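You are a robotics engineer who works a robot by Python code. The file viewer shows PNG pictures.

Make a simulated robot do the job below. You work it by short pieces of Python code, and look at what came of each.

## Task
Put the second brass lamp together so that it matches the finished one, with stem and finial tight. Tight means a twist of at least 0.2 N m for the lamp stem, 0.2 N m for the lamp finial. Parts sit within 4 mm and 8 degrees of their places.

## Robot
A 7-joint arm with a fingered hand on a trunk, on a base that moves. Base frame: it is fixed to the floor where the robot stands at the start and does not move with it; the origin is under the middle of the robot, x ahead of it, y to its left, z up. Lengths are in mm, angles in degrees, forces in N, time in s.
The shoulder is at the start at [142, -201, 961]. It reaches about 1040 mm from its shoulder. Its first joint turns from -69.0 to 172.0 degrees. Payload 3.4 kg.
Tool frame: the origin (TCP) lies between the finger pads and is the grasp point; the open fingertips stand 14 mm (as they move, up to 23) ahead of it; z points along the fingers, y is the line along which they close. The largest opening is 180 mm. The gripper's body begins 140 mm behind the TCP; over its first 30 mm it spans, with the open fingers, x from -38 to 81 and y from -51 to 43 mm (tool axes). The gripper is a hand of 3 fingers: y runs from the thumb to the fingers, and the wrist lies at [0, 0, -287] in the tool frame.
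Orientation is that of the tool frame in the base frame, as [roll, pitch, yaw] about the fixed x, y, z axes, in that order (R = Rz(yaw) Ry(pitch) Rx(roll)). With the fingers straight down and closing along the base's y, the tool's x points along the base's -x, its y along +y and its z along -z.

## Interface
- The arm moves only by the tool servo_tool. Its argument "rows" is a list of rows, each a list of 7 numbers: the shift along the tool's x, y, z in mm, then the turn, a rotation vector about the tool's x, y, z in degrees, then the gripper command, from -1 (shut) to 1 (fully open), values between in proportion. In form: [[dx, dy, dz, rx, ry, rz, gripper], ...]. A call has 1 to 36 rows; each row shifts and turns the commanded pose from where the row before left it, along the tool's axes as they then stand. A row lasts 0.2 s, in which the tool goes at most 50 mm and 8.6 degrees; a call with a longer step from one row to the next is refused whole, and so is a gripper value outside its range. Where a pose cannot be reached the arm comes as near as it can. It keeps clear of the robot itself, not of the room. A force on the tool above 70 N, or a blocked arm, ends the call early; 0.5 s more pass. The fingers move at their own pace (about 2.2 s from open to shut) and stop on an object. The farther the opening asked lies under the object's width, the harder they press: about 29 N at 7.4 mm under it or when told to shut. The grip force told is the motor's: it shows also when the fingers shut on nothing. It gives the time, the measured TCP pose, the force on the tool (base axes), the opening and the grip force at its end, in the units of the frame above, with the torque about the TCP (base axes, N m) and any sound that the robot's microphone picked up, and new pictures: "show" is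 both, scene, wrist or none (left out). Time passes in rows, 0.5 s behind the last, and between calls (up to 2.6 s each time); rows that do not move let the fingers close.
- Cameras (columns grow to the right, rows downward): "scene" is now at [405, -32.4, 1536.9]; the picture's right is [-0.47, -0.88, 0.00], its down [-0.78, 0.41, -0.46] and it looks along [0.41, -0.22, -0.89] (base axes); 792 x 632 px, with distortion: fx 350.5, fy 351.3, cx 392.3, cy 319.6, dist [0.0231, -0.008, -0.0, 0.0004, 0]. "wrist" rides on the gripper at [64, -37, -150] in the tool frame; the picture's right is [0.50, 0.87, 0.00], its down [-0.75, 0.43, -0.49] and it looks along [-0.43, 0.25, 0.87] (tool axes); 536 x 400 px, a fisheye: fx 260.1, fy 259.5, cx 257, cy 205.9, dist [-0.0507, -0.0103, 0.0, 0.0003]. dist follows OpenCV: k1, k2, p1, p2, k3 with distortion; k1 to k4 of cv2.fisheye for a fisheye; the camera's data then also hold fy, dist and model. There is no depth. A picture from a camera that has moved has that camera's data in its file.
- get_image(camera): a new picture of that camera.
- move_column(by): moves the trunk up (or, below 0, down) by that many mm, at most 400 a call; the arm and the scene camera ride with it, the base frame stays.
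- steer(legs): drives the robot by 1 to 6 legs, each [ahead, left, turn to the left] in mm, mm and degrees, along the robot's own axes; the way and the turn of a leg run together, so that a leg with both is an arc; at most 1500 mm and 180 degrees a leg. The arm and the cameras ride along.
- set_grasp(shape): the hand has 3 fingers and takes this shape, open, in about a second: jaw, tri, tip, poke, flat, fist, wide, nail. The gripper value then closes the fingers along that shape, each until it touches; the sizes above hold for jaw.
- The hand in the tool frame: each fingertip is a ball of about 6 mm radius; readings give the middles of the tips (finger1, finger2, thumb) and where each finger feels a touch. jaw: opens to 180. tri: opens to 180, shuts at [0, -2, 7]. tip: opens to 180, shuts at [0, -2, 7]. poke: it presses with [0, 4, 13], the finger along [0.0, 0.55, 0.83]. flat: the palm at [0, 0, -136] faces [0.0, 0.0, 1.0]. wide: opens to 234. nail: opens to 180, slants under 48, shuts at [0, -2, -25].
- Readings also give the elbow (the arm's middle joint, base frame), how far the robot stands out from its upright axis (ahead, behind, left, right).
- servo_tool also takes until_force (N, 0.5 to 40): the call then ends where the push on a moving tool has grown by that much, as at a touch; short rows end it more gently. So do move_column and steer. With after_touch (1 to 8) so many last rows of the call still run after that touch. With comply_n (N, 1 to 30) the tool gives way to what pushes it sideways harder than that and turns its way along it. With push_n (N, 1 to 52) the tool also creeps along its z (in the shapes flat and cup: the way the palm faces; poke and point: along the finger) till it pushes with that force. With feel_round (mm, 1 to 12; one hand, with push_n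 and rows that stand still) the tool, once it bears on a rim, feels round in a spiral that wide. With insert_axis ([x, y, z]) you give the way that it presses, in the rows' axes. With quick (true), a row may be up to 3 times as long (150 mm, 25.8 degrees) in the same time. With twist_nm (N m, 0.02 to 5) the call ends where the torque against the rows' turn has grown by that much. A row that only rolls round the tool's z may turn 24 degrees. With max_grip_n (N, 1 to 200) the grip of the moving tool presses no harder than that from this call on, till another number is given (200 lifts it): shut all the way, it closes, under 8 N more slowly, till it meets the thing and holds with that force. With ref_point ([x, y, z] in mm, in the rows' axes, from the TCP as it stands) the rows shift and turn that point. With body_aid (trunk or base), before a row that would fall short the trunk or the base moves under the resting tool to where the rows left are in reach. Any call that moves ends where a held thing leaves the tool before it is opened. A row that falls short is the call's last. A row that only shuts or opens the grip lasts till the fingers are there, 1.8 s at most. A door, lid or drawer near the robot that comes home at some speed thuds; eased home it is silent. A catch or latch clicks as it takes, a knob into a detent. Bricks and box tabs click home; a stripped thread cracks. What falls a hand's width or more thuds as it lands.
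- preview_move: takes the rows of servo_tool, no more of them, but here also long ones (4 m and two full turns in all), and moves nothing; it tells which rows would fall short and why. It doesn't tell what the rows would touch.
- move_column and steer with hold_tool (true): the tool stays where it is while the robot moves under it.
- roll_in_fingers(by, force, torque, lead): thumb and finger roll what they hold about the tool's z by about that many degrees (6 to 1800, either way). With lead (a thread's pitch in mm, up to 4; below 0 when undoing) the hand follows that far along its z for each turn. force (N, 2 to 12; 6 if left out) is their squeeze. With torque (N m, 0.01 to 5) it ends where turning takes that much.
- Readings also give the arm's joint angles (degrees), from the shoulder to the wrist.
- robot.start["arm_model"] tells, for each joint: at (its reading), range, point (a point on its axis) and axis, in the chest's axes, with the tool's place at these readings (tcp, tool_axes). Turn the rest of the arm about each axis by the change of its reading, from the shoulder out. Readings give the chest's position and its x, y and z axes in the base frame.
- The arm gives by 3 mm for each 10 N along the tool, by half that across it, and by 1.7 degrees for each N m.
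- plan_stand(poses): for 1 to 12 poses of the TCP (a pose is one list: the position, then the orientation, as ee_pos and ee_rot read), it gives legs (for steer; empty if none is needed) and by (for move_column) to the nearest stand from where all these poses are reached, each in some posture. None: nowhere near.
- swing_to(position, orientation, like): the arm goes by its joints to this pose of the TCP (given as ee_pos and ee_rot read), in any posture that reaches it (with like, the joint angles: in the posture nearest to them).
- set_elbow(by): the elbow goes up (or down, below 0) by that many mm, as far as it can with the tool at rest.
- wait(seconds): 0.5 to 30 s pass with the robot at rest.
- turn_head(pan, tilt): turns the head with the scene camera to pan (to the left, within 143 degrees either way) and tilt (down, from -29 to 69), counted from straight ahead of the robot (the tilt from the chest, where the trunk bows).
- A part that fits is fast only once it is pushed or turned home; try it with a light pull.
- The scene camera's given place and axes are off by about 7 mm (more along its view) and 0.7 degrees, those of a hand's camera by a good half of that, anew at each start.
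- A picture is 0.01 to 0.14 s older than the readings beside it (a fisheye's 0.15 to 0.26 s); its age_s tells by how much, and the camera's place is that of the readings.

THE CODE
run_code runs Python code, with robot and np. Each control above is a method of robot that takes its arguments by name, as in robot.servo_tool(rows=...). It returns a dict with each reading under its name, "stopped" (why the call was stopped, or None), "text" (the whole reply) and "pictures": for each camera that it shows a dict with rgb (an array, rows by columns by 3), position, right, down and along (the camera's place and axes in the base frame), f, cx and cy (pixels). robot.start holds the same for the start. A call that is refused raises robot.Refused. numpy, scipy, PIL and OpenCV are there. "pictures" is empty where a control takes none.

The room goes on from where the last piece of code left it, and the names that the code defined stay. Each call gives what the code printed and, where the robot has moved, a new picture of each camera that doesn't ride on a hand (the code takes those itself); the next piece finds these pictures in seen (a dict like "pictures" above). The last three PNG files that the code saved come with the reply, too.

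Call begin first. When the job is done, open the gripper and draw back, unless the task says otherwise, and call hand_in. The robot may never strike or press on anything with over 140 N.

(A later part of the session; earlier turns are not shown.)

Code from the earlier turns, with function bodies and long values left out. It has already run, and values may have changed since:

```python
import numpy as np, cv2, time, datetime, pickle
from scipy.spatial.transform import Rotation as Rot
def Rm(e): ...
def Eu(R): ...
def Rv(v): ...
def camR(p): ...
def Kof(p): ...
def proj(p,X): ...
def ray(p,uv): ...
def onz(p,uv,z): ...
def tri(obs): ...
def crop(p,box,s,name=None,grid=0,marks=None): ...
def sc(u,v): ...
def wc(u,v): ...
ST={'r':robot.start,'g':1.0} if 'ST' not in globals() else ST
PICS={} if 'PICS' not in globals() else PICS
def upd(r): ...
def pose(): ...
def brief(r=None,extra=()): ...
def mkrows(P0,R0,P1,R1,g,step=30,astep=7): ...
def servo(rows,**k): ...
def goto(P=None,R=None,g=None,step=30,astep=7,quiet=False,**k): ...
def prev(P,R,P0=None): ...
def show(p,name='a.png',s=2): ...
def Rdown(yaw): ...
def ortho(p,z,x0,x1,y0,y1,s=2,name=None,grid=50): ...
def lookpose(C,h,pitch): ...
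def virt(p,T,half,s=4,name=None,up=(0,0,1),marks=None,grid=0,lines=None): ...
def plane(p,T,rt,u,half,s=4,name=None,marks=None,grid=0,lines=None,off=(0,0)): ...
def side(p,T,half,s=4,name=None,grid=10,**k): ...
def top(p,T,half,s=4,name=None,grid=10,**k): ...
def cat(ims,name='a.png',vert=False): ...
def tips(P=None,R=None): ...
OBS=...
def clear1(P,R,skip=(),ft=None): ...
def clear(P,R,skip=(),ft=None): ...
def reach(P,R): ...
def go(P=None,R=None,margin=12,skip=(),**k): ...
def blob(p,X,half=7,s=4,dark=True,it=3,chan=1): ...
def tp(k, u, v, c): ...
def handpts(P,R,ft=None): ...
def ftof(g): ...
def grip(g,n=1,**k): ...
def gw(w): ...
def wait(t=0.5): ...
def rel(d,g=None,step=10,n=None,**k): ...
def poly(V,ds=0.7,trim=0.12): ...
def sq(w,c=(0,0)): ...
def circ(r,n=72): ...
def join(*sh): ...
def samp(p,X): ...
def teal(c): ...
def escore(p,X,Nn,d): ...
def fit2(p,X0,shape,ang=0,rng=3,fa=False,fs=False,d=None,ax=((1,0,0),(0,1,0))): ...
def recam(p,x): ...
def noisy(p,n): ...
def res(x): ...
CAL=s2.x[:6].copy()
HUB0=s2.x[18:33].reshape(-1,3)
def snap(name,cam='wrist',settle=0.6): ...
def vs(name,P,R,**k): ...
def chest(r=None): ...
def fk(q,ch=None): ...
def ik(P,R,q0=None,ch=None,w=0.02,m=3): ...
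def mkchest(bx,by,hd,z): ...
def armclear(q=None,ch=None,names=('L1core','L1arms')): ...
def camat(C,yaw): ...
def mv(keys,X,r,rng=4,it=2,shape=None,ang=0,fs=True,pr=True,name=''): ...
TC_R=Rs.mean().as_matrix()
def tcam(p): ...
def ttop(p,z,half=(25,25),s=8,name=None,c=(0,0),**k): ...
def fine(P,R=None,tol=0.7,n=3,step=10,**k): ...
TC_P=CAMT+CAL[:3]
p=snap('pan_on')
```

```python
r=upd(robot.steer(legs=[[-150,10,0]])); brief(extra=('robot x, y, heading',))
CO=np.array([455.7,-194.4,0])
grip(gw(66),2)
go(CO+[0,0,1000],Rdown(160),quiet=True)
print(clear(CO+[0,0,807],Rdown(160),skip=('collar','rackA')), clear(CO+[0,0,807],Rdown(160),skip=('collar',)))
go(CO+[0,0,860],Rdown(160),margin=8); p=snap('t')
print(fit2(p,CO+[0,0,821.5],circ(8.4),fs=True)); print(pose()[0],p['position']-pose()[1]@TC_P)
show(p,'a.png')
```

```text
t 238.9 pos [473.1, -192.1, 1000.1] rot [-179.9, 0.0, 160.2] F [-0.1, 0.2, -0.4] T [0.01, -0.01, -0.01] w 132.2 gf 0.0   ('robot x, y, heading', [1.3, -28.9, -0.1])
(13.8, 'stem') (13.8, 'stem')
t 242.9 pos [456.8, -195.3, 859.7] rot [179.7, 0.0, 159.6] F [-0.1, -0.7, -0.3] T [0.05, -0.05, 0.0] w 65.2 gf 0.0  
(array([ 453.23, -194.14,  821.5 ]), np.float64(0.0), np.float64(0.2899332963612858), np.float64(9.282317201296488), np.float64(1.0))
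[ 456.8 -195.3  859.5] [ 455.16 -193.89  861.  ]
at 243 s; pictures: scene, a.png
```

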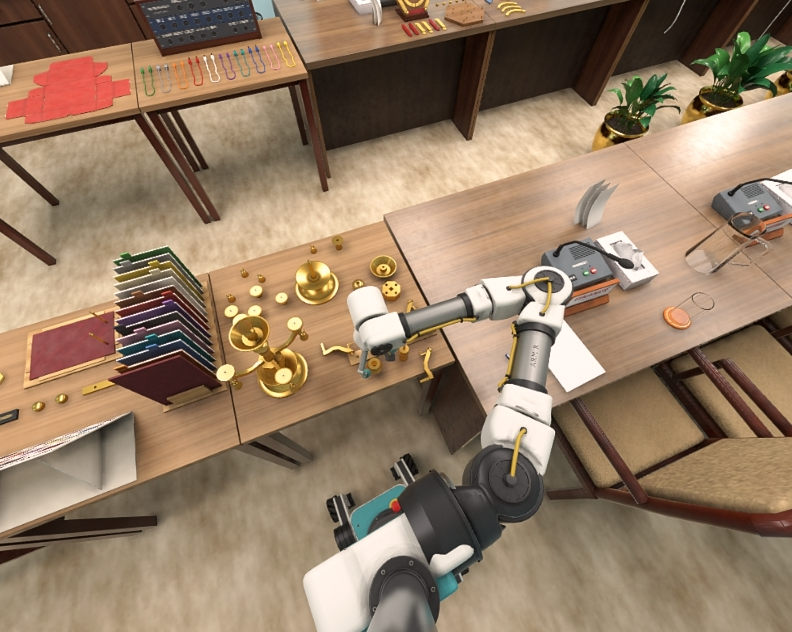

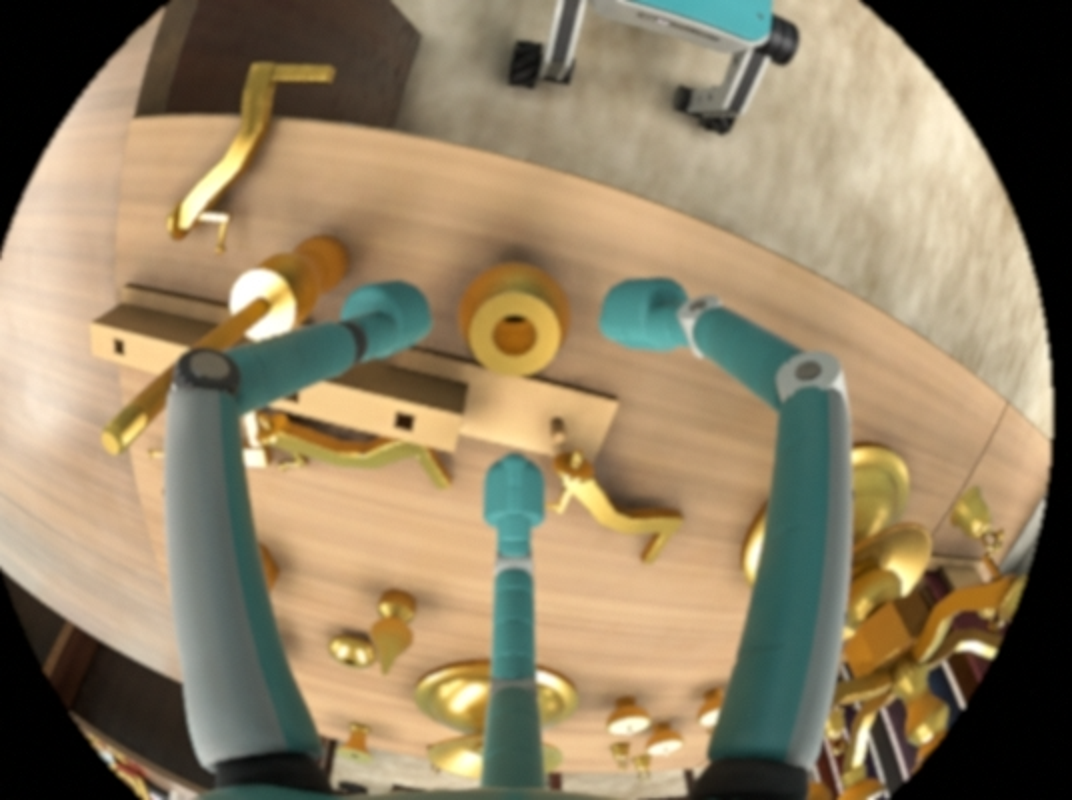

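```python
helpers11=r'''
def setcam(p,P,R):
    q=dict(p); q['tcp']=(P,R); q['position']=P+R@TC_P; q['right'],q['down'],q['along']=(R@TC_R).T; return q
def snap(name,cam='wrist',settle=0.6):
    if settle: wait(settle)
    p=robot.get_image(camera=cam)['pictures'][cam]; p['tcp']=pose(); p['ft']=ST['r']['fingertips']
    if cam=='wrist':
        p=recam(p,CAL); P1,R1=pose(); R2=camR(p)@TC_R.T; P2=p['position']-R2@TC_P
        p=setcam(p,(P1+P2)/2,Rot.from_matrix([R1,R2]).mean().as_matrix())
    PICS[name]=p; pickle.dump(p,open('pic_'+name+'.pkl','wb')); return p
def mf(t=0.8):
    return np.array(wait(t)['mean force'])
def level(R):
    """one row that turns the tool to R, by the reading"""
    dv=Rot.from_matrix(pose()[1].T@R).as_rotvec(degrees=True); n=int(np.ceil(np.linalg.norm(dv)/6))
    return servo([[0,0,0,*(dv/n),ST['g']]]*n)
'''
open('h11.py','w').write('TC_P=CAMT+CAL[:3]\n'+helpers11); exec(helpers11)
p=snap('t'); P,R=p['tcp']; X=fit2(p,CO+[-1,0,821.5],circ(8.4),fs=True)[0]; d=X-P; print(X,d)
rel([d[0],d[1],-10],n=3)
r=rel([0,0,807.5-P[2]+10],step=4,until_force=3); brief(extra=('touch',))
p=snap('t'); P,R=p['tcp']; X=fit2(p,X,circ(8.4),fs=True)[0]; d=X-P; print(X,d)
if np.hypot(*d[:2])>1: rel([d[0],d[1],0],n=1)
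r=grip(-1,1,max_grip_n=12); r=grip(-1,2); brief(extra=('touch','fingertips'))
rel([0,0,20],step=4); print(mf()); p=snap('t'); brief(extra=('touch',)); show(p,'a.png')
```

```text
[ 453.77 -194.92  821.5 ] [ -2.24  -0.38 -38.82]
t 247.7 pos [453.1, -194.6, 807.8] rot [179.7, 0.0, 159.6] F [-0.9, -0.2, 0.4] T [0.04, 0.04, -0.02] w 65.2 gf 0.1   ('touch', None)
[ 454.13 -194.85  821.5 ] [ 0.59 -0.19 13.72]
t 250.4 pos [453.8, -194.4, 808.3] rot [179.7, 0.0, 159.6] F [0.5, 0.0, 0.1] T [0.03, 0.0, 0.02] w 43.3 gf 12.4   ('touch', [[20.0, 12.0, 7.0], [-21.3, 12.1, 7.2], [-0.4, -23.3, 7.1]]) ('fingertips', [[22.5, 12.9, 7.5], [-24.2, 14.0, 6.5], [-0.1, -26.7, 6.7]])
[-0.05 -0.11 -3.46]
t 253.5 pos [454.1, -193.6, 827.1] rot [179.7, 0.0, 159.6] F [0.1, 0.1, -3.4] T [0.01, -0.01, 0.0] w 34.1 gf 11.7   ('touch', [[13.2, 10.9, 8.0], [-16.8, 10.8, 8.3], [-1.2, -14.6, 4.6]])
at 253 s; pictures: scene, a.png
```

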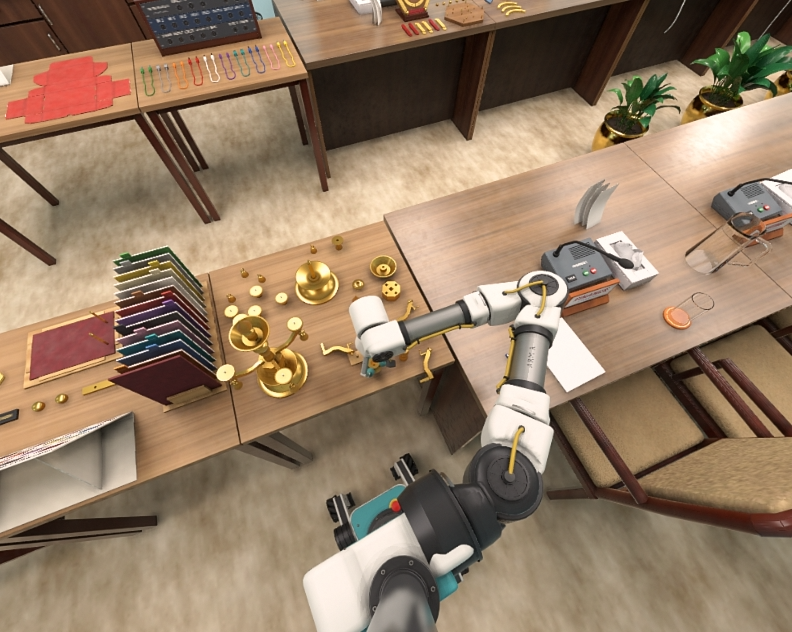

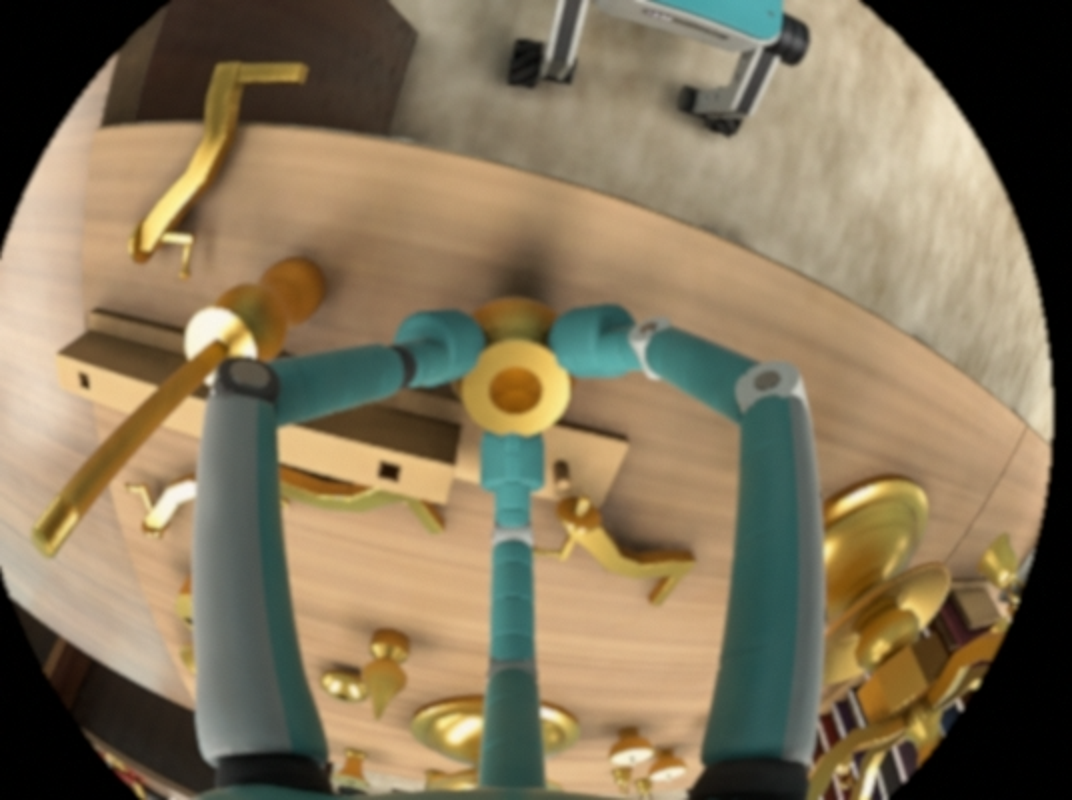

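```python
q=tcam(PICS['t'])
for z in (-14,-10,-6,-2): print(z,fit2(q,[0,0,z],circ(18),fs=True,rng=6),fit2(q,[0,0,z],circ(8.4),fs=True,rng=6)[:3])
a=crop(PICS['t'],(197,130,317,250),6)
b=crop(snap('ts',cam='scene',settle=0),(335,330,425,420),8)
cat([a,b],'a.png'); print(ST['r']['fingertips'])
```

```text
-14 (array([  3.91,  -1.99, -14.  ]), np.float64(0.0), np.float64(-1.9583107019879344), np.float64(8.179304930898878), np.float64(0.8333333333333334)) (array([  4.14,  -2.1 , -14.  ]), np.float64(0.0), np.float64(-0.48595234675942794))
-10 (array([  2.44,  -1.26, -10.  ]), np.float64(0.0), np.float64(-1.2703726059645675), np.float64(8.354431132475534), np.float64(0.8055555555555556)) (array([  2.38,  -1.08, -10.  ]), np.float64(0.0), np.float64(-0.25770363184714706))
-6 (array([ 0.67, -0.25, -6.  ]), np.float64(0.0), np.float64(-0.801916488996109), np.float64(8.339471413029564), np.float64(0.8055555555555556)) (array([ 0.61, -0.06, -6.  ]), np.float64(0.0), np.float64(-0.032996576159659514))
-2 (array([-1.1 ,  0.79, -2.  ]), np.float64(0.0), np.float64(-0.3448496403383482), np.float64(8.32570070028305), np.float64(0.8055555555555556)) (array([-1.15,  0.95, -2.  ]), np.float64(0.0), np.float64(0.19552814819074843))
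[[16.6, 10.0, 4.3], [-18.8, 9.4, 6.1], [-0.5, -18.5, 4.7]]
at 253 s; pictures: a.png
```

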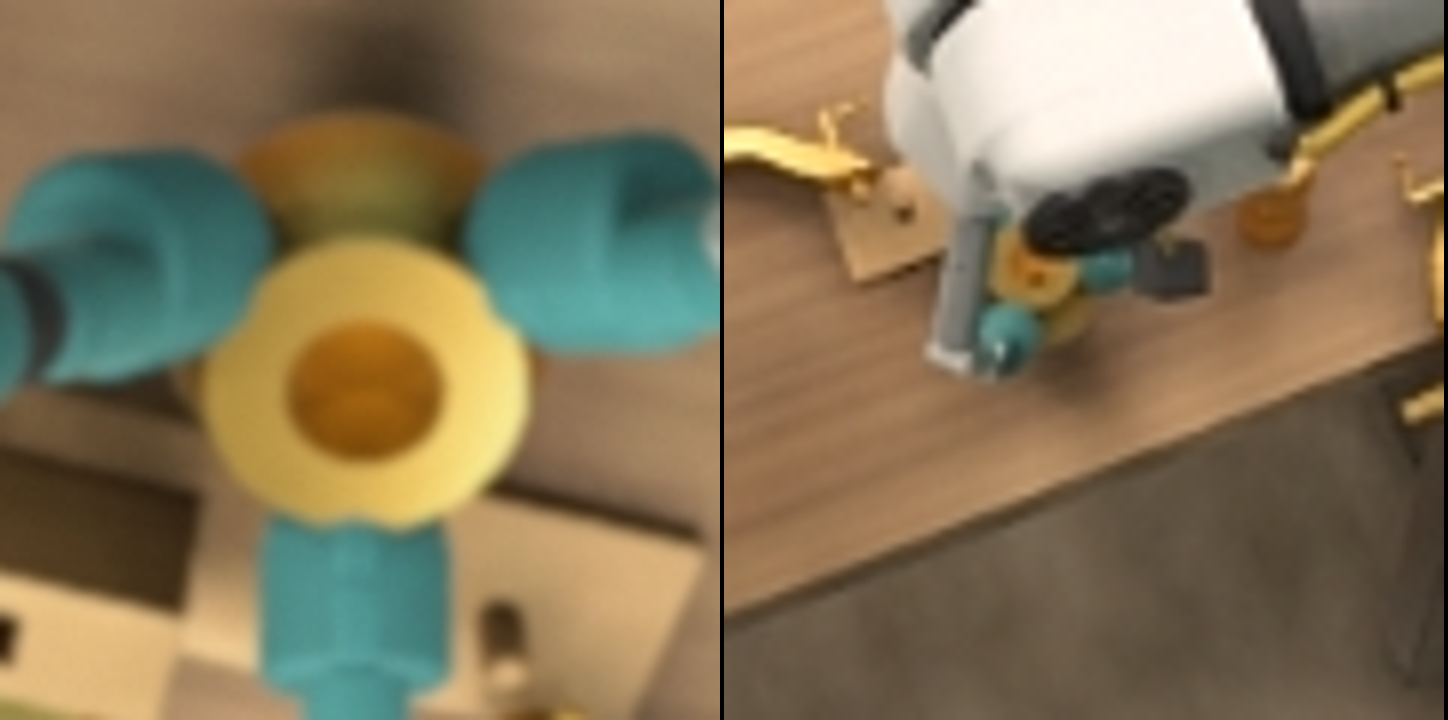

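```python
for z in (12,16,20): print(z,fit2(q,[0,0,z],circ(23.5),fs=True,rng=4))
del OBS['collar']
rel([0,0,60],step=10); rel([0,0,120],step=20); brief(extra=('touch',))
go([600,-190,1010],Rdown(160),quiet=True,step=20)
r=upd(robot.steer(legs=[[130,0,0]])); brief(extra=('robot x, y, heading','touch'))
go([814.3,-150,1000],Rdown(160),step=20); p=snap('t'); print(mf()); show(p,'a.png')
print(fit2(tcam(p),[0,0,-5],circ(8.4),fs=True,rng=6))
```

```text
12 (array([-3.63,  1.05, 12.  ]), np.float64(0.0), np.float64(-0.8325751543489606), np.float64(5.7474025785923), np.float64(0.6944444444444444))
16 (array([-9.02,  5.66, 16.  ]), np.float64(0.0), np.float64(-3.956377603827681), np.float64(8.260507431295183), np.float64(0.8333333333333334))
20 (array([-0.67, -2.87, 20.  ]), np.float64(0.0), np.float64(-0.1031406464812375), np.float64(5.508752140733931), np.float64(0.6527777777777778))
t 257.3 pos [453.5, -194.3, 1008.5] rot [179.7, 0.0, 159.6] F [0.0, 0.8, -3.7] T [0.0, -0.02, 0.02] w 34.1 gf 11.5   ('touch', [[13.8, 11.3, 8.7], [-16.6, 10.4, 7.5], [-1.2, -15.5, 5.7]])
t 261.8 pos [730.4, -189.5, 1008.0] rot [179.7, 0.0, 160.1] F [-0.6, -0.4, -3.2] T [-0.01, -0.02, 0.0] w 34.7 gf 11.9   ('robot x, y, heading', [133.6, -29.7, 0.3]) ('touch', [[14.0, 10.6, 6.9], [-17.9, 9.8, 7.1], [-1.5, -14.8, 4.4]])
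t 263.5 pos [814.1, -150.2, 999.5] rot [179.9, 0.0, 160.1] F [0.4, -0.3, -3.9] T [0.03, 0.04, -0.04] w 33.7 gf 12.2  
[-0.04  0.07 -3.72]
(array([ 0.62,  0.3 , -5.  ]), np.float64(0.0), np.float64(-0.01562285011320048), np.float64(10.409589409828186), np.float64(1.0))
at 265 s; pictures: scene, a.png
```

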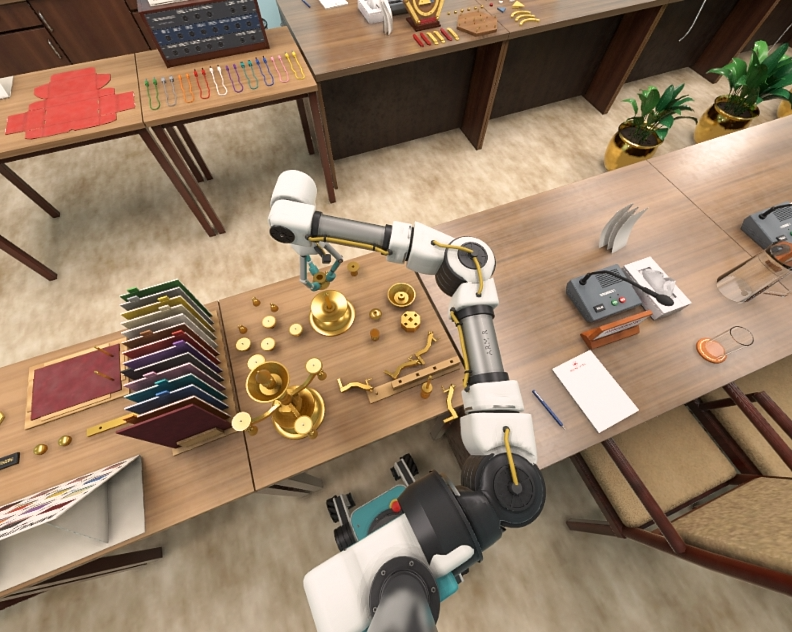

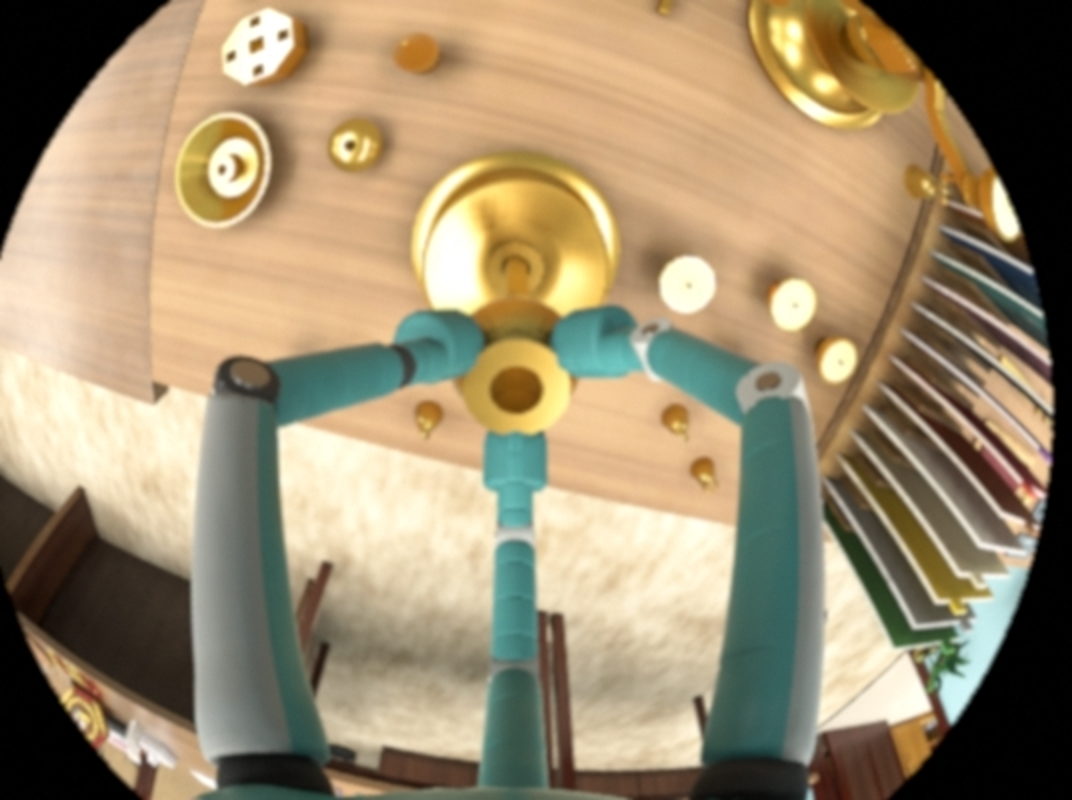

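```python
p=PICS['t']; P,R=p['tcp']; print(P)
print(fit2(p,[814.3,-150,842],circ(16.7),fs=False)[0],fit2(p,[814.3,-150,781],circ(75,120),fs=True)[:3])
rel([814.3-P[0],-150-P[1],968-P[2]],step=10)
p=snap('t'); P,R=p['tcp']; print(P); print(fit2(p,[814.3,-150,781],circ(75,120),fs=True)[:3])
print(mf())
r=rel([0,0,-40],step=1.5,until_force=2.5); brief(); print(mf())
```

```text
[ 814.42 -149.5  1000.6 ]
[ 814.72 -150.05  842.  ] (array([ 813.34, -151.39,  781.  ]), np.float64(0.0), np.float64(-2.254261610498557))
[ 815.05 -149.44  968.74]
(array([ 819.81, -151.78,  781.  ]), np.float64(0.0), np.float64(0.2620362528446014))
[-0.07  0.09 -3.54]
t 271.4 pos [813.5, -149.2, 950.5] rot [-180.0, 0.1, 160.1] F [-1.7, -0.1, -3.3] T [-0.01, 0.06, 0.0] w 34.9 gf 12.3 STOP: stopped in row 16: the force on the tool changed by as much as was asked; the commanded pose now lies on the row's line, as far along as the tool got
[-0.88  0.01 -3.24]
at 272 s; pictures: scene
```

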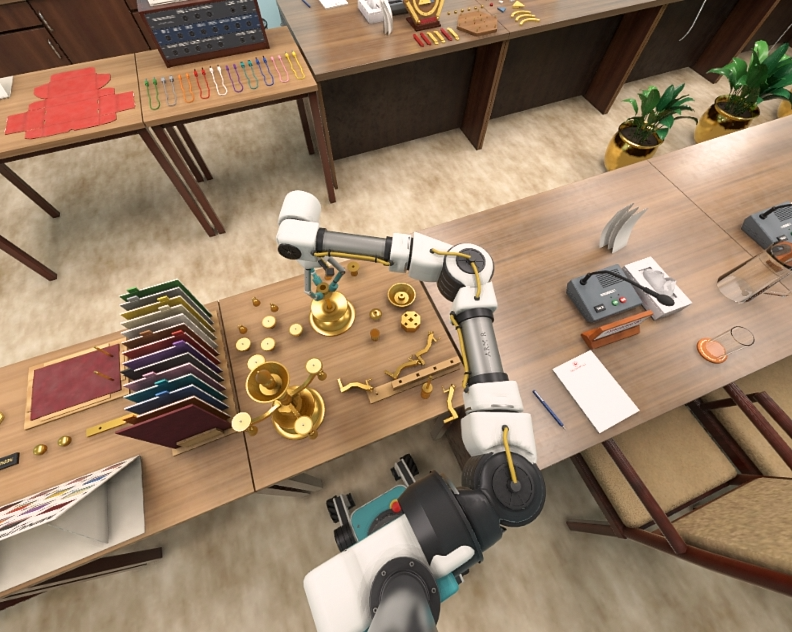

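```python
helpers12=r'''
def lower(zend,W,uf=2.5,step=1.5,seg=15,gain=0.7,maxit=14,sup=2.2):
    """go down to zend, easing sideways; ends where the part is borne from below"""
    for i in range(maxit):
        z=pose()[0][2]; dz=min(seg,z-zend)
        if dz<0.7: return 'end'
        r=rel([0,0,-dz],step=step,until_force=uf); F=mf(0.6)-W
        print('  z %.1f'%pose()[0][2],'xy',pose()[0][:2],'dF',F,'w',ST['r']['width'],'stop' if r['stopped'] else '')
        if np.hypot(*F[:2])>0.5: rel([*np.clip(F[:2]*gain,-1.5,1.5),0],n=1)
        if F[2]>sup and np.hypot(*F[:2])<0.6*F[2]: return 'borne'
    return 'many'
'''
open('h12.py','w').write(helpers12); exec(helpers12)
rel([-1,0,0],n=1)
print(lower(872,np.array([0,0,-3.55])))
p=snap('t'); brief(extra=('touch',)); crop(p,(157,100,357,300),4,'a.png')
```

```text
z 933.6 xy [ 812.  -149.6] dF [-0.8  -1.29  0.13] w 34.5 
  z 918.7 xy [ 811.2 -150.3] dF [-0.3  -0.44  0.39] w 33.9 
  z 903.2 xy [ 811.7 -151.1] dF [ 0.11 -0.14 -0.2 ] w 34.0 
  z 889.5 xy [ 813.4 -150.4] dF [-0.3   0.38  0.08] w 34.6 
  z 880.1 xy [ 811.8 -150.9] dF [-0.21  0.84  2.14] w 34.5 stop
  z 879.3 xy [ 811.7 -150.7] dF [ 0.27 -0.18  1.96] w 34.9 stop
  z 879.9 xy [ 812.4 -150.3] dF [-0.54  0.2   1.74] w 35.4 stop
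  z 880.3 xy [ 811.8 -150.2] dF [ 0.99 -0.45  2.33] w 35.5 stop
borne
t 298.2 pos [811.6, -151.2, 878.5] rot [179.9, 0.2, 160.2] F [0.8, -1.0, -2.4] T [0.0, 0.0, 0.02] w 35.3 gf 11.6   ('touch', [[13.9, 12.2, 8.3], [-15.9, 9.2, 7.7], [-1.7, -15.4, 3.7]])
at 298 s; pictures: scene, a.png
```

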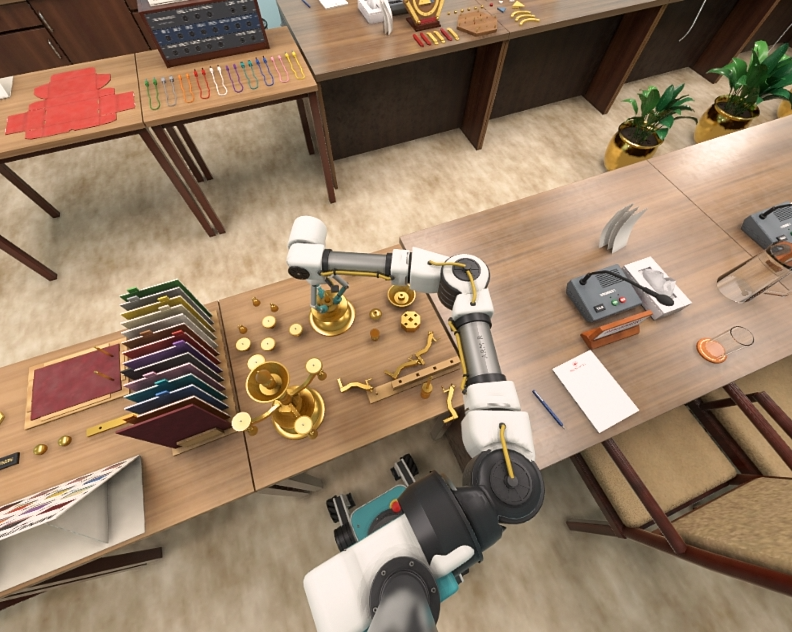

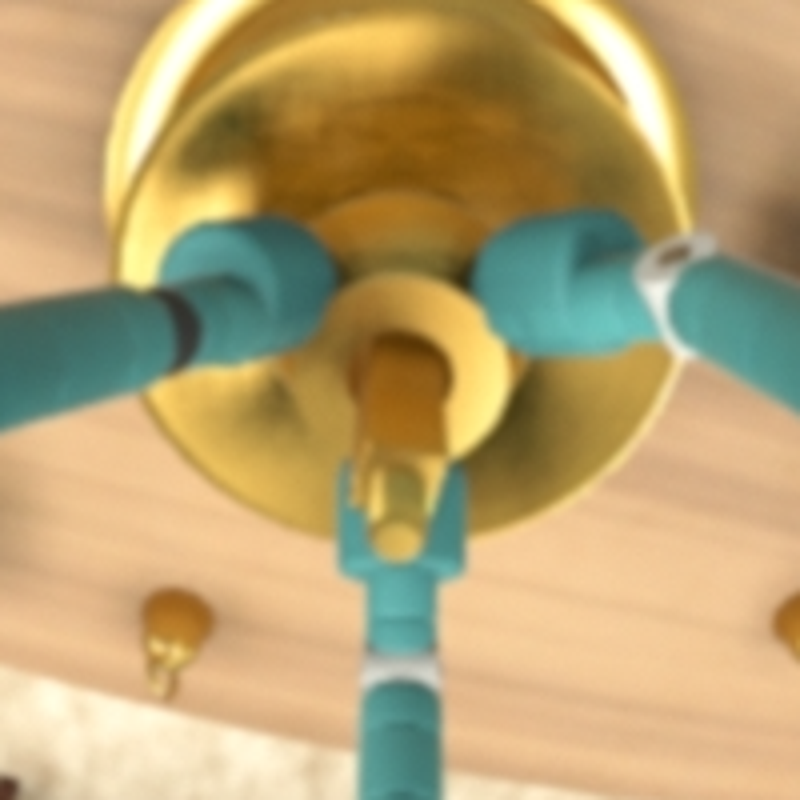

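```python
grip(gw(75),2); rel([0,0,70],step=12)
OBS['L2collar']=(814,-150,25,840,886)
p=snap('a1')
vs('a2',[814,-150,950],Rdown(250)); vs('a3',[814,-150,950],Rdown(70))
K=('a1','a2','a3')
mv(K,[814,-150,884],18,name='collar top'); PT=mv(K,[814,-150,925],3.3,name='tip',rng=3)
cat([top(PICS[k],PT,(20,20),11,grid=5) for k in K],'a.png')
go([740,-260,960],Rdown(150),quiet=True)
H=HUB0[0].copy()
go(H+[0,0,50],Rdown(197.15),quiet=True); p=snap('h1')
def octa(af): 
    r=af/2/np.cos(np.pi/8); a=np.radians(22.5+45*np.arange(8)); return poly(np.c_[r*np.cos(a),r*np.sin(a)])
HOLES=join(sq(12),*[sq(7.9,c) for c in ((22.2,0),(0,22.2),(-22.2,0),(0,-22.2))])
print(fit2(p,H,HOLES,ang=17.15,fa=True,rng=4),p['tcp'][0],Eu(p['tcp'][1]))
print(fit2(p,H,octa(57),ang=17.15,fa=True,fs=True,rng=4))
top(p,H,(45,45),7,'b.png')
```

```text
collar top [ 813.92 -150.71  878.2 ] err [0.9, 0.3, 0.6] r [18.7, 18.3, 18.2]
tip [ 813.96 -150.08  925.01] err [1.0, 0.9, 0.4] r [2.6, 3.0, 3.0]
Traceback (most recent call last):
  File "code43", line 9, in <module>
    go([740,-260,960],Rdown(150),quiet=True)
    ~~^^^^^^^^^^^^^^^^^^^^^^^^^^^^^^^^^^^^^^
Exception: too close (9.5, 'L2post')
at 312 s; pictures: scene, a.png
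```

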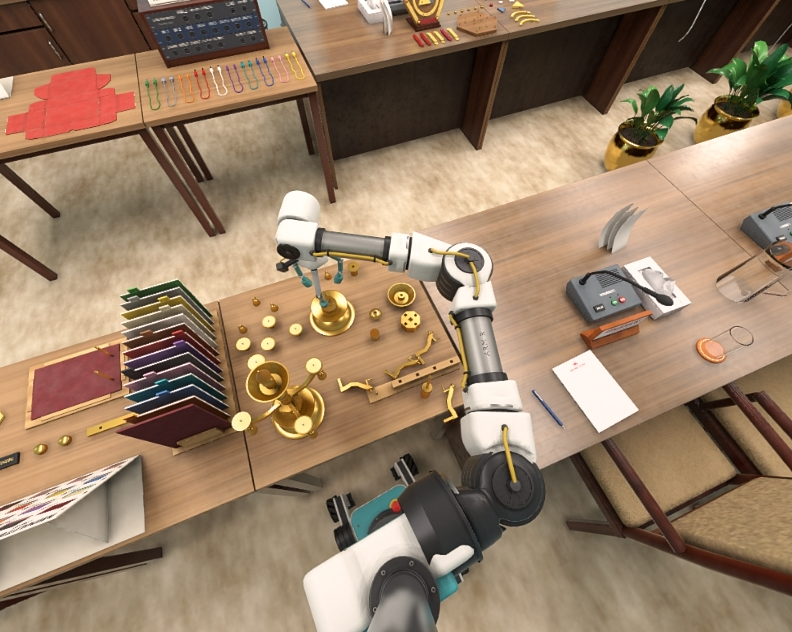

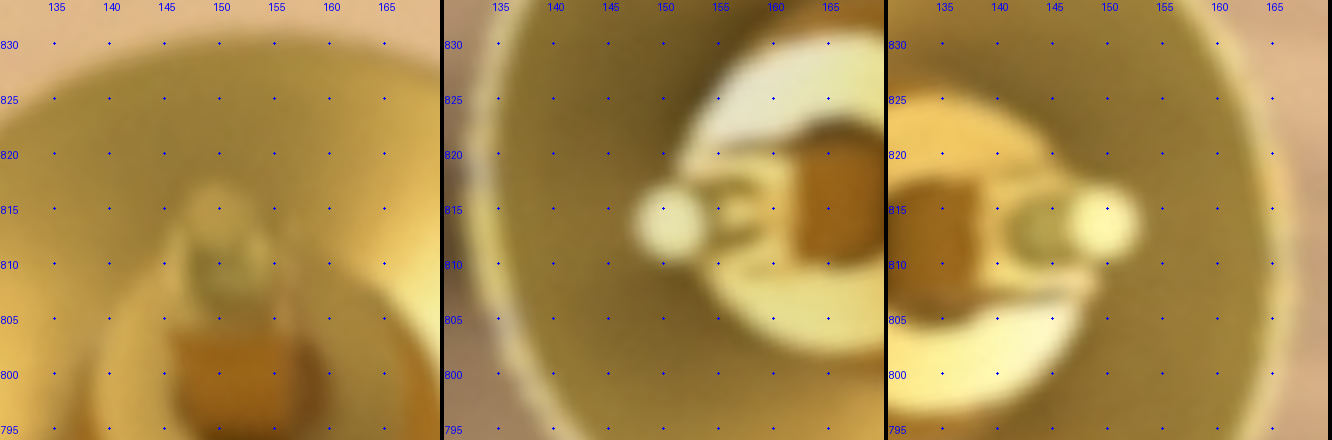

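```python
PO=np.array([814,-150.1,925.])
rel([0,0,25],step=15)
go([740,-260,975],Rdown(150),quiet=True)
H=HUB0[0].copy()
go(H+[0,0,50],Rdown(197.15),quiet=True); p=snap('h1')
def octa(af): 
    r=af/2/np.cos(np.pi/8); a=np.radians(22.5+45*np.arange(8)); return poly(np.c_[r*np.cos(a),r*np.sin(a)])
HOLES=join(sq(12),*[sq(7.9,c) for c in ((22.2,0),(0,22.2),(-22.2,0),(0,-22.2))])
print(fit2(p,H,HOLES,ang=17.15,fa=True,rng=4),p['tcp'][0],Eu(p['tcp'][1]))
print(fit2(p,H,octa(57),ang=17.15,fa=True,fs=True,rng=4))
top(p,H,(45,45),7,'b.png')
```

```text
(array([ 668.28, -363.  ,  812.62]), np.float64(16.74646879124994), np.float64(0.0), np.float64(9.801605547060731), np.float64(1.0)) [ 666.12 -361.53  865.09] [ 179.85    0.05 -162.89]
(array([ 668.18, -363.3 ,  812.62]), np.float64(16.45448801490471), np.float64(1.2591407257286609), np.float64(7.943851949590625), np.float64(1.0))
at 319 s; pictures: scene, b.png
```

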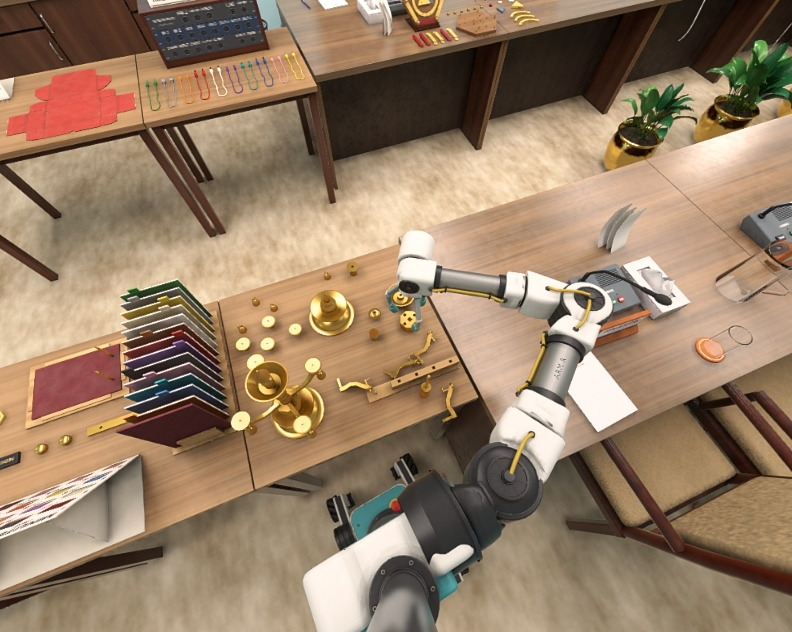

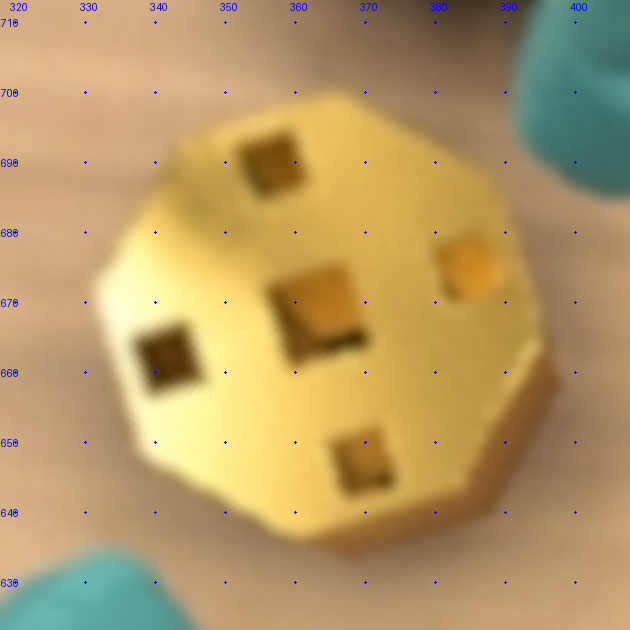

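```python
P,R=p['tcp']; X=fit2(p,H,HOLES,ang=16.7,rng=4)[0]; d=X-P
rel([d[0],d[1],-25],g=gw(80),step=10)
r=rel([0,0,807-P[2]+25],step=4,until_force=3); brief(extra=('touch',))
p=snap('t'); P,R=p['tcp']; X=fit2(p,X,HOLES,ang=16.7,rng=4)[0]; d=X-P; print(X,d)
if np.hypot(*d[:2])>.7: rel([d[0],d[1],0],n=1)
grip(-1,1,max_grip_n=25); grip(-1,3); brief(extra=('touch','fingertips'))
p=snap('t'); zt=p['tcp'][0][2]-812.7; print(zt,fit2(tcam(p),[0,0,zt],HOLES,ang=0,fa=True,fs=False))
rel([0,0,12],step=3); W=mf(); print(W); p=snap('t'); brief(extra=('touch',)); print(fit2(tcam(p),[0,0,zt],HOLES,ang=0,fa=True))
crop(p,(157,100,357,300),4,'a.png')
```

```text
t 322.1 pos [668.0, -364.6, 805.7] rot [179.8, 0.0, -162.9] F [0.0, 0.6, 0.1] T [-0.01, 0.0, -0.02] w 79.9 gf 0.1   ('touch', None)
[ 667.87 -363.65  812.62] [-0.12  0.05  7.03]
t 325.2 pos [668.0, -362.9, 805.8] rot [179.7, 0.1, -162.9] F [-0.2, -0.7, -0.2] T [0.04, -0.02, -0.01] w 56.8 gf 25.0   ('touch', [[28.2, 16.2, 6.8], [-26.6, 16.5, 7.2], [0.1, -30.1, 6.4]]) ('fingertips', [[28.4, 17.5, 7.0], [-29.6, 18.4, 6.5], [0.5, -31.7, 5.7]])
-7.30560449558061 (array([ 0.06,  0.39, -7.31]), np.float64(0.10836257030479346), np.float64(0.0), np.float64(11.105024314317546), np.float64(1.0))
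[ 0.1  -0.05 -7.08]
t 328.6 pos [669.1, -364.5, 817.1] rot [179.8, 0.0, -162.9] F [-0.7, 0.6, -7.1] T [-0.02, 0.01, -0.02] w 57.2 gf 25.2   ('touch', [[26.2, 13.5, 7.1], [-27.2, 14.7, 7.5], [0.4, -29.3, 6.2]])
(array([ 0.29, -0.47, -7.31]), np.float64(-0.30962103840161825), np.float64(0.0), np.float64(11.242886965392065), np.float64(1.0))
at 329 s; pictures: scene, a.png
```

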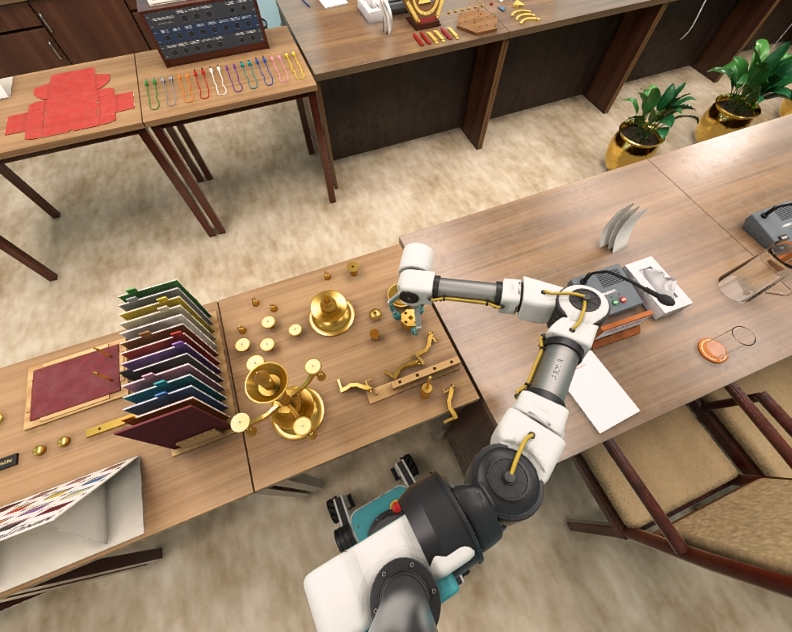

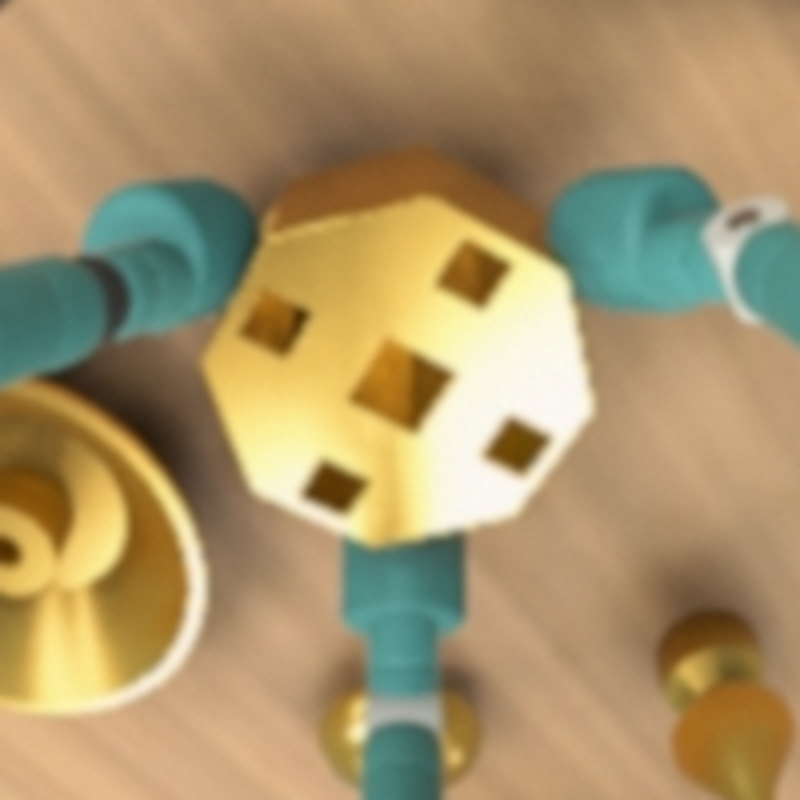

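```python
del OBS['hub']
rel([0,0,150],step=20); 
go([750,-250,985],Rdown(180),quiet=True,step=20)
go([814,-150.1,975],Rdown(174),quiet=True,step=15)
p=snap('t'); P,R=p['tcp']; print(P,Eu(R))
level(Rdown(174))
rel([814-P[0],-150.1-P[1],958-P[2]],step=6)
p=snap('t'); P,R=p['tcp']; print(P,Eu(R)); print(fit2(tcam(p),[0,0,-6.3],HOLES,ang=0,fa=True))
print(fit2(p,[813.5,-150.5,850],circ(56.2),fs=False,rng=3))
W=mf(); print(W)
crop(p,(157,80,357,280),4,'a.png')
```

```text
[ 814.55 -149.09  976.41] [179.78   0.2  174.37]
[ 813.09 -151.24  956.66] [-179.79   -0.07  173.93]
(array([-0.23, -1.68, -6.3 ]), np.float64(0.1515434840321853), np.float64(0.0), np.float64(11.168141621058105), np.float64(1.0))
(array([ 812.3 , -152.22,  850.  ]), np.float64(0.0), np.float64(0.0), np.float64(5.983859035703871), np.float64(0.8194444444444444))
[ 0.15  0.19 -6.52]
at 339 s; pictures: scene, a.png
```

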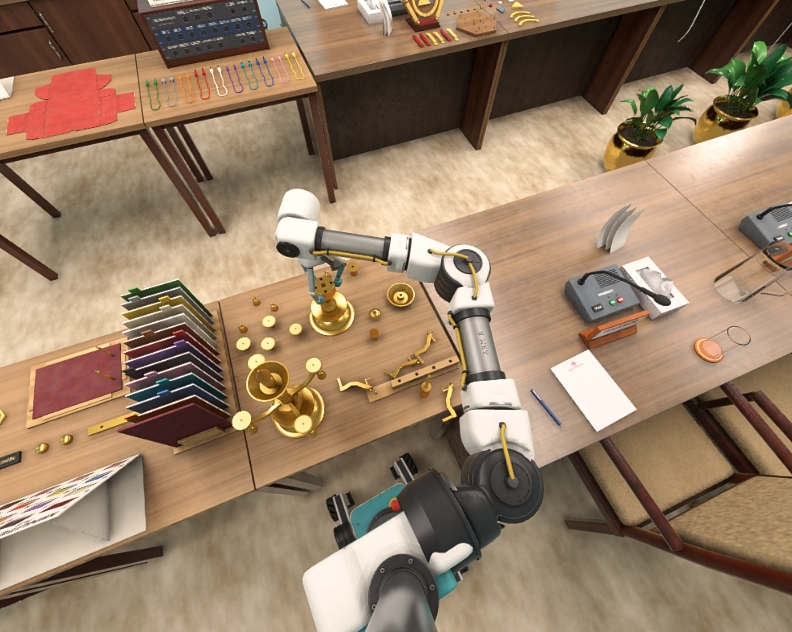

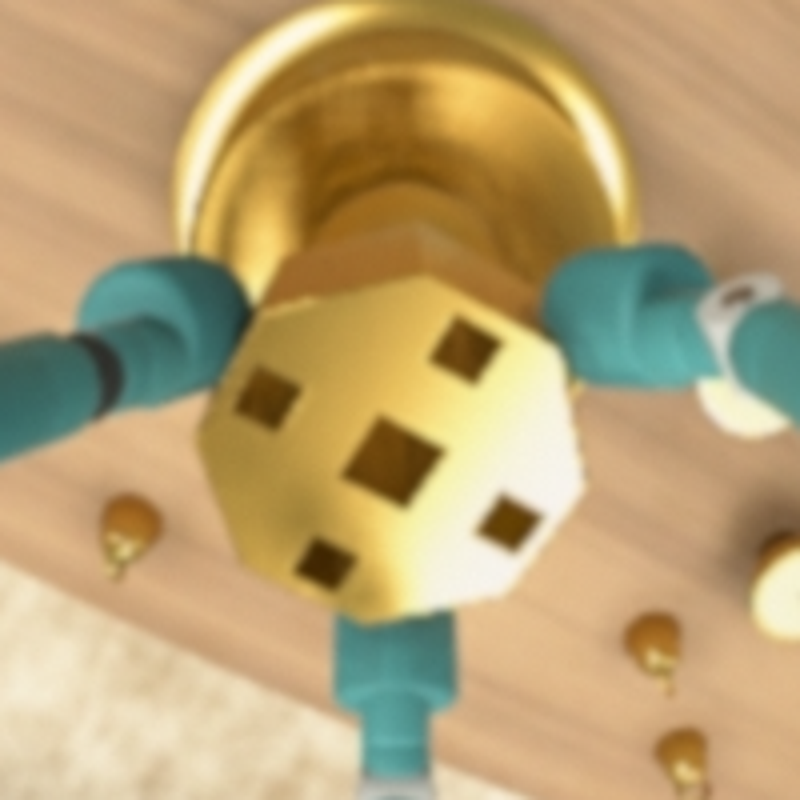

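```python
rel([0.4,2.2,0],n=2)
W=np.array([0.1,0.1,-6.75])
print(lower(915,W,step=1,seg=12,maxit=5))
p=snap('t'); print(fit2(tcam(p),[0,0,-6.3],HOLES,ang=0,fa=True)); crop(p,(157,80,357,280),4,'a.png')
```

```text
z 945.2 xy [ 814.2 -149.3] dF [-0.04  0.17 -0.05] w 58.0 
  z 932.5 xy [ 812.5 -147.4] dF [-0.03  2.46  0.43] w 58.0 
  z 920.1 xy [ 813.4 -148.1] dF [1.25 0.19 0.41] w 58.3 
  z 916.5 xy [ 814.6 -147.8] dF [-2.09  0.41  0.61] w 58.4 
  z 915.6 xy [ 813.2 -146.8] dF [ 3.34 -0.25  0.8 ] w 58.3 
many
(array([-0.47, -3.74, -6.3 ]), np.float64(0.5752520404466512), np.float64(0.0), np.float64(11.098619605674118), np.float64(1.0))
at 357 s; pictures: scene, a.png
```

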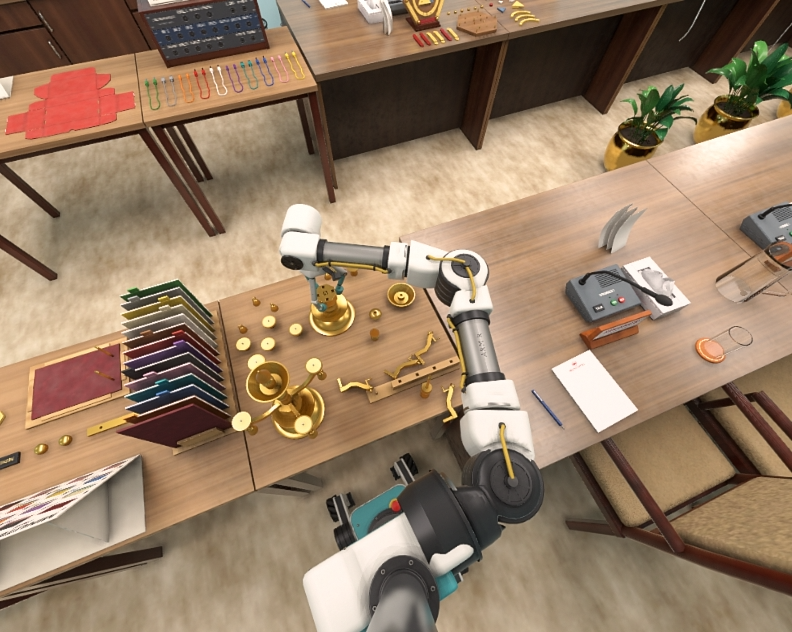

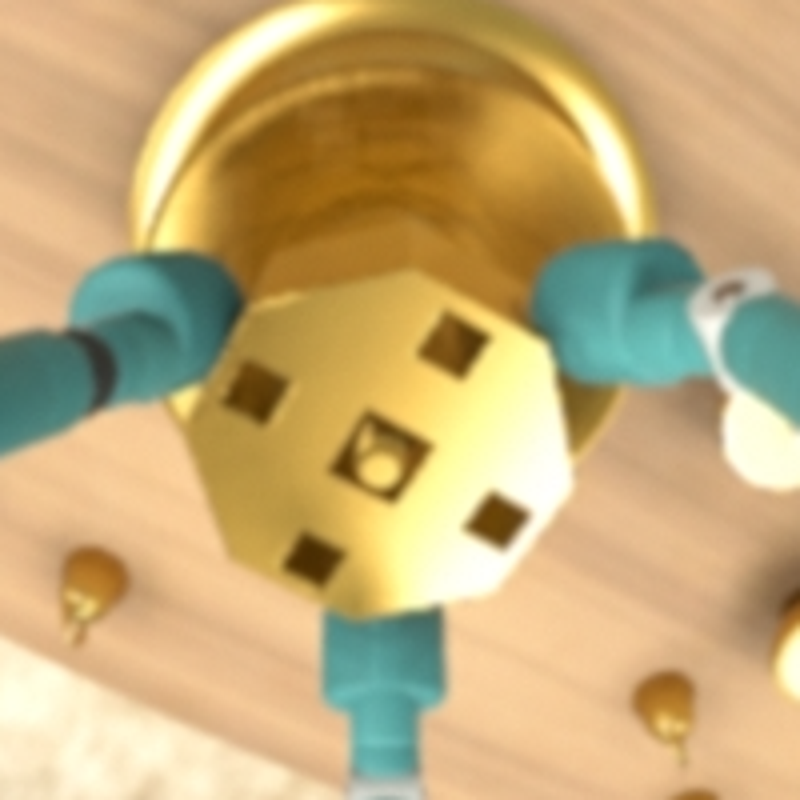

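```python
print(lower(898,W,step=1,seg=8,maxit=6,gain=0.3,uf=4,sup=3.5))
rel([0,0,-1],n=1); print(mf())
grip(gw(85),2); rel([0,0,50],step=12)
OBS['L2hub']=(814,-150,33,878,913)
snap('a1'); vs('a2',[814,-150,960],Rdown(260)); vs('a3',[814,-150,960],Rdown(80))
HUB=mv(('a1','a2','a3'),[814,-150,911],0,shape=HOLES,ang=-6,fs=False,name='hub')
for k in ('a1','a2','a3'): print(fit2(PICS[k],HUB,HOLES,ang=-6,fa=True)[:2])
top(PICS['a3'],HUB,(45,45),7,'a.png')
```

```text
z 907.0 xy [ 813.5 -147.5] dF [ 1.48 -0.13  0.52] w 58.4 
  z 905.0 xy [ 813.6 -146.4] dF [ 1.78 -0.56  1.25] w 58.5 stop
  z 904.9 xy [ 813.9 -146.7] dF [-0.83  0.58  3.28] w 58.4 stop
  z 904.9 xy [ 813.8 -146.5] dF [-0.89  0.03  3.49] w 59.0 stop
  z 904.9 xy [ 813.7 -146.7] dF [0.71 0.91 3.06] w 58.8 stop
  z 905.0 xy [ 813.8 -146.4] dF [-0.61 -0.26  3.06] w 58.7 stop
many
[ 0.4  -1.09 -2.61]
hub [ 813.64 -150.17  910.37] err [0.4, 0.4, 0.8] r [0.0, 0.0, 0.0]
(array([ 814.02, -150.12,  910.37]), np.float64(-6.392184173290877))
(array([ 813.97, -150.2 ,  910.37]), np.float64(-6.400905980859287))
(array([ 812.98, -150.15,  910.37]), np.float64(-6.336852060925136))
at 388 s; pictures: scene, a.png
```

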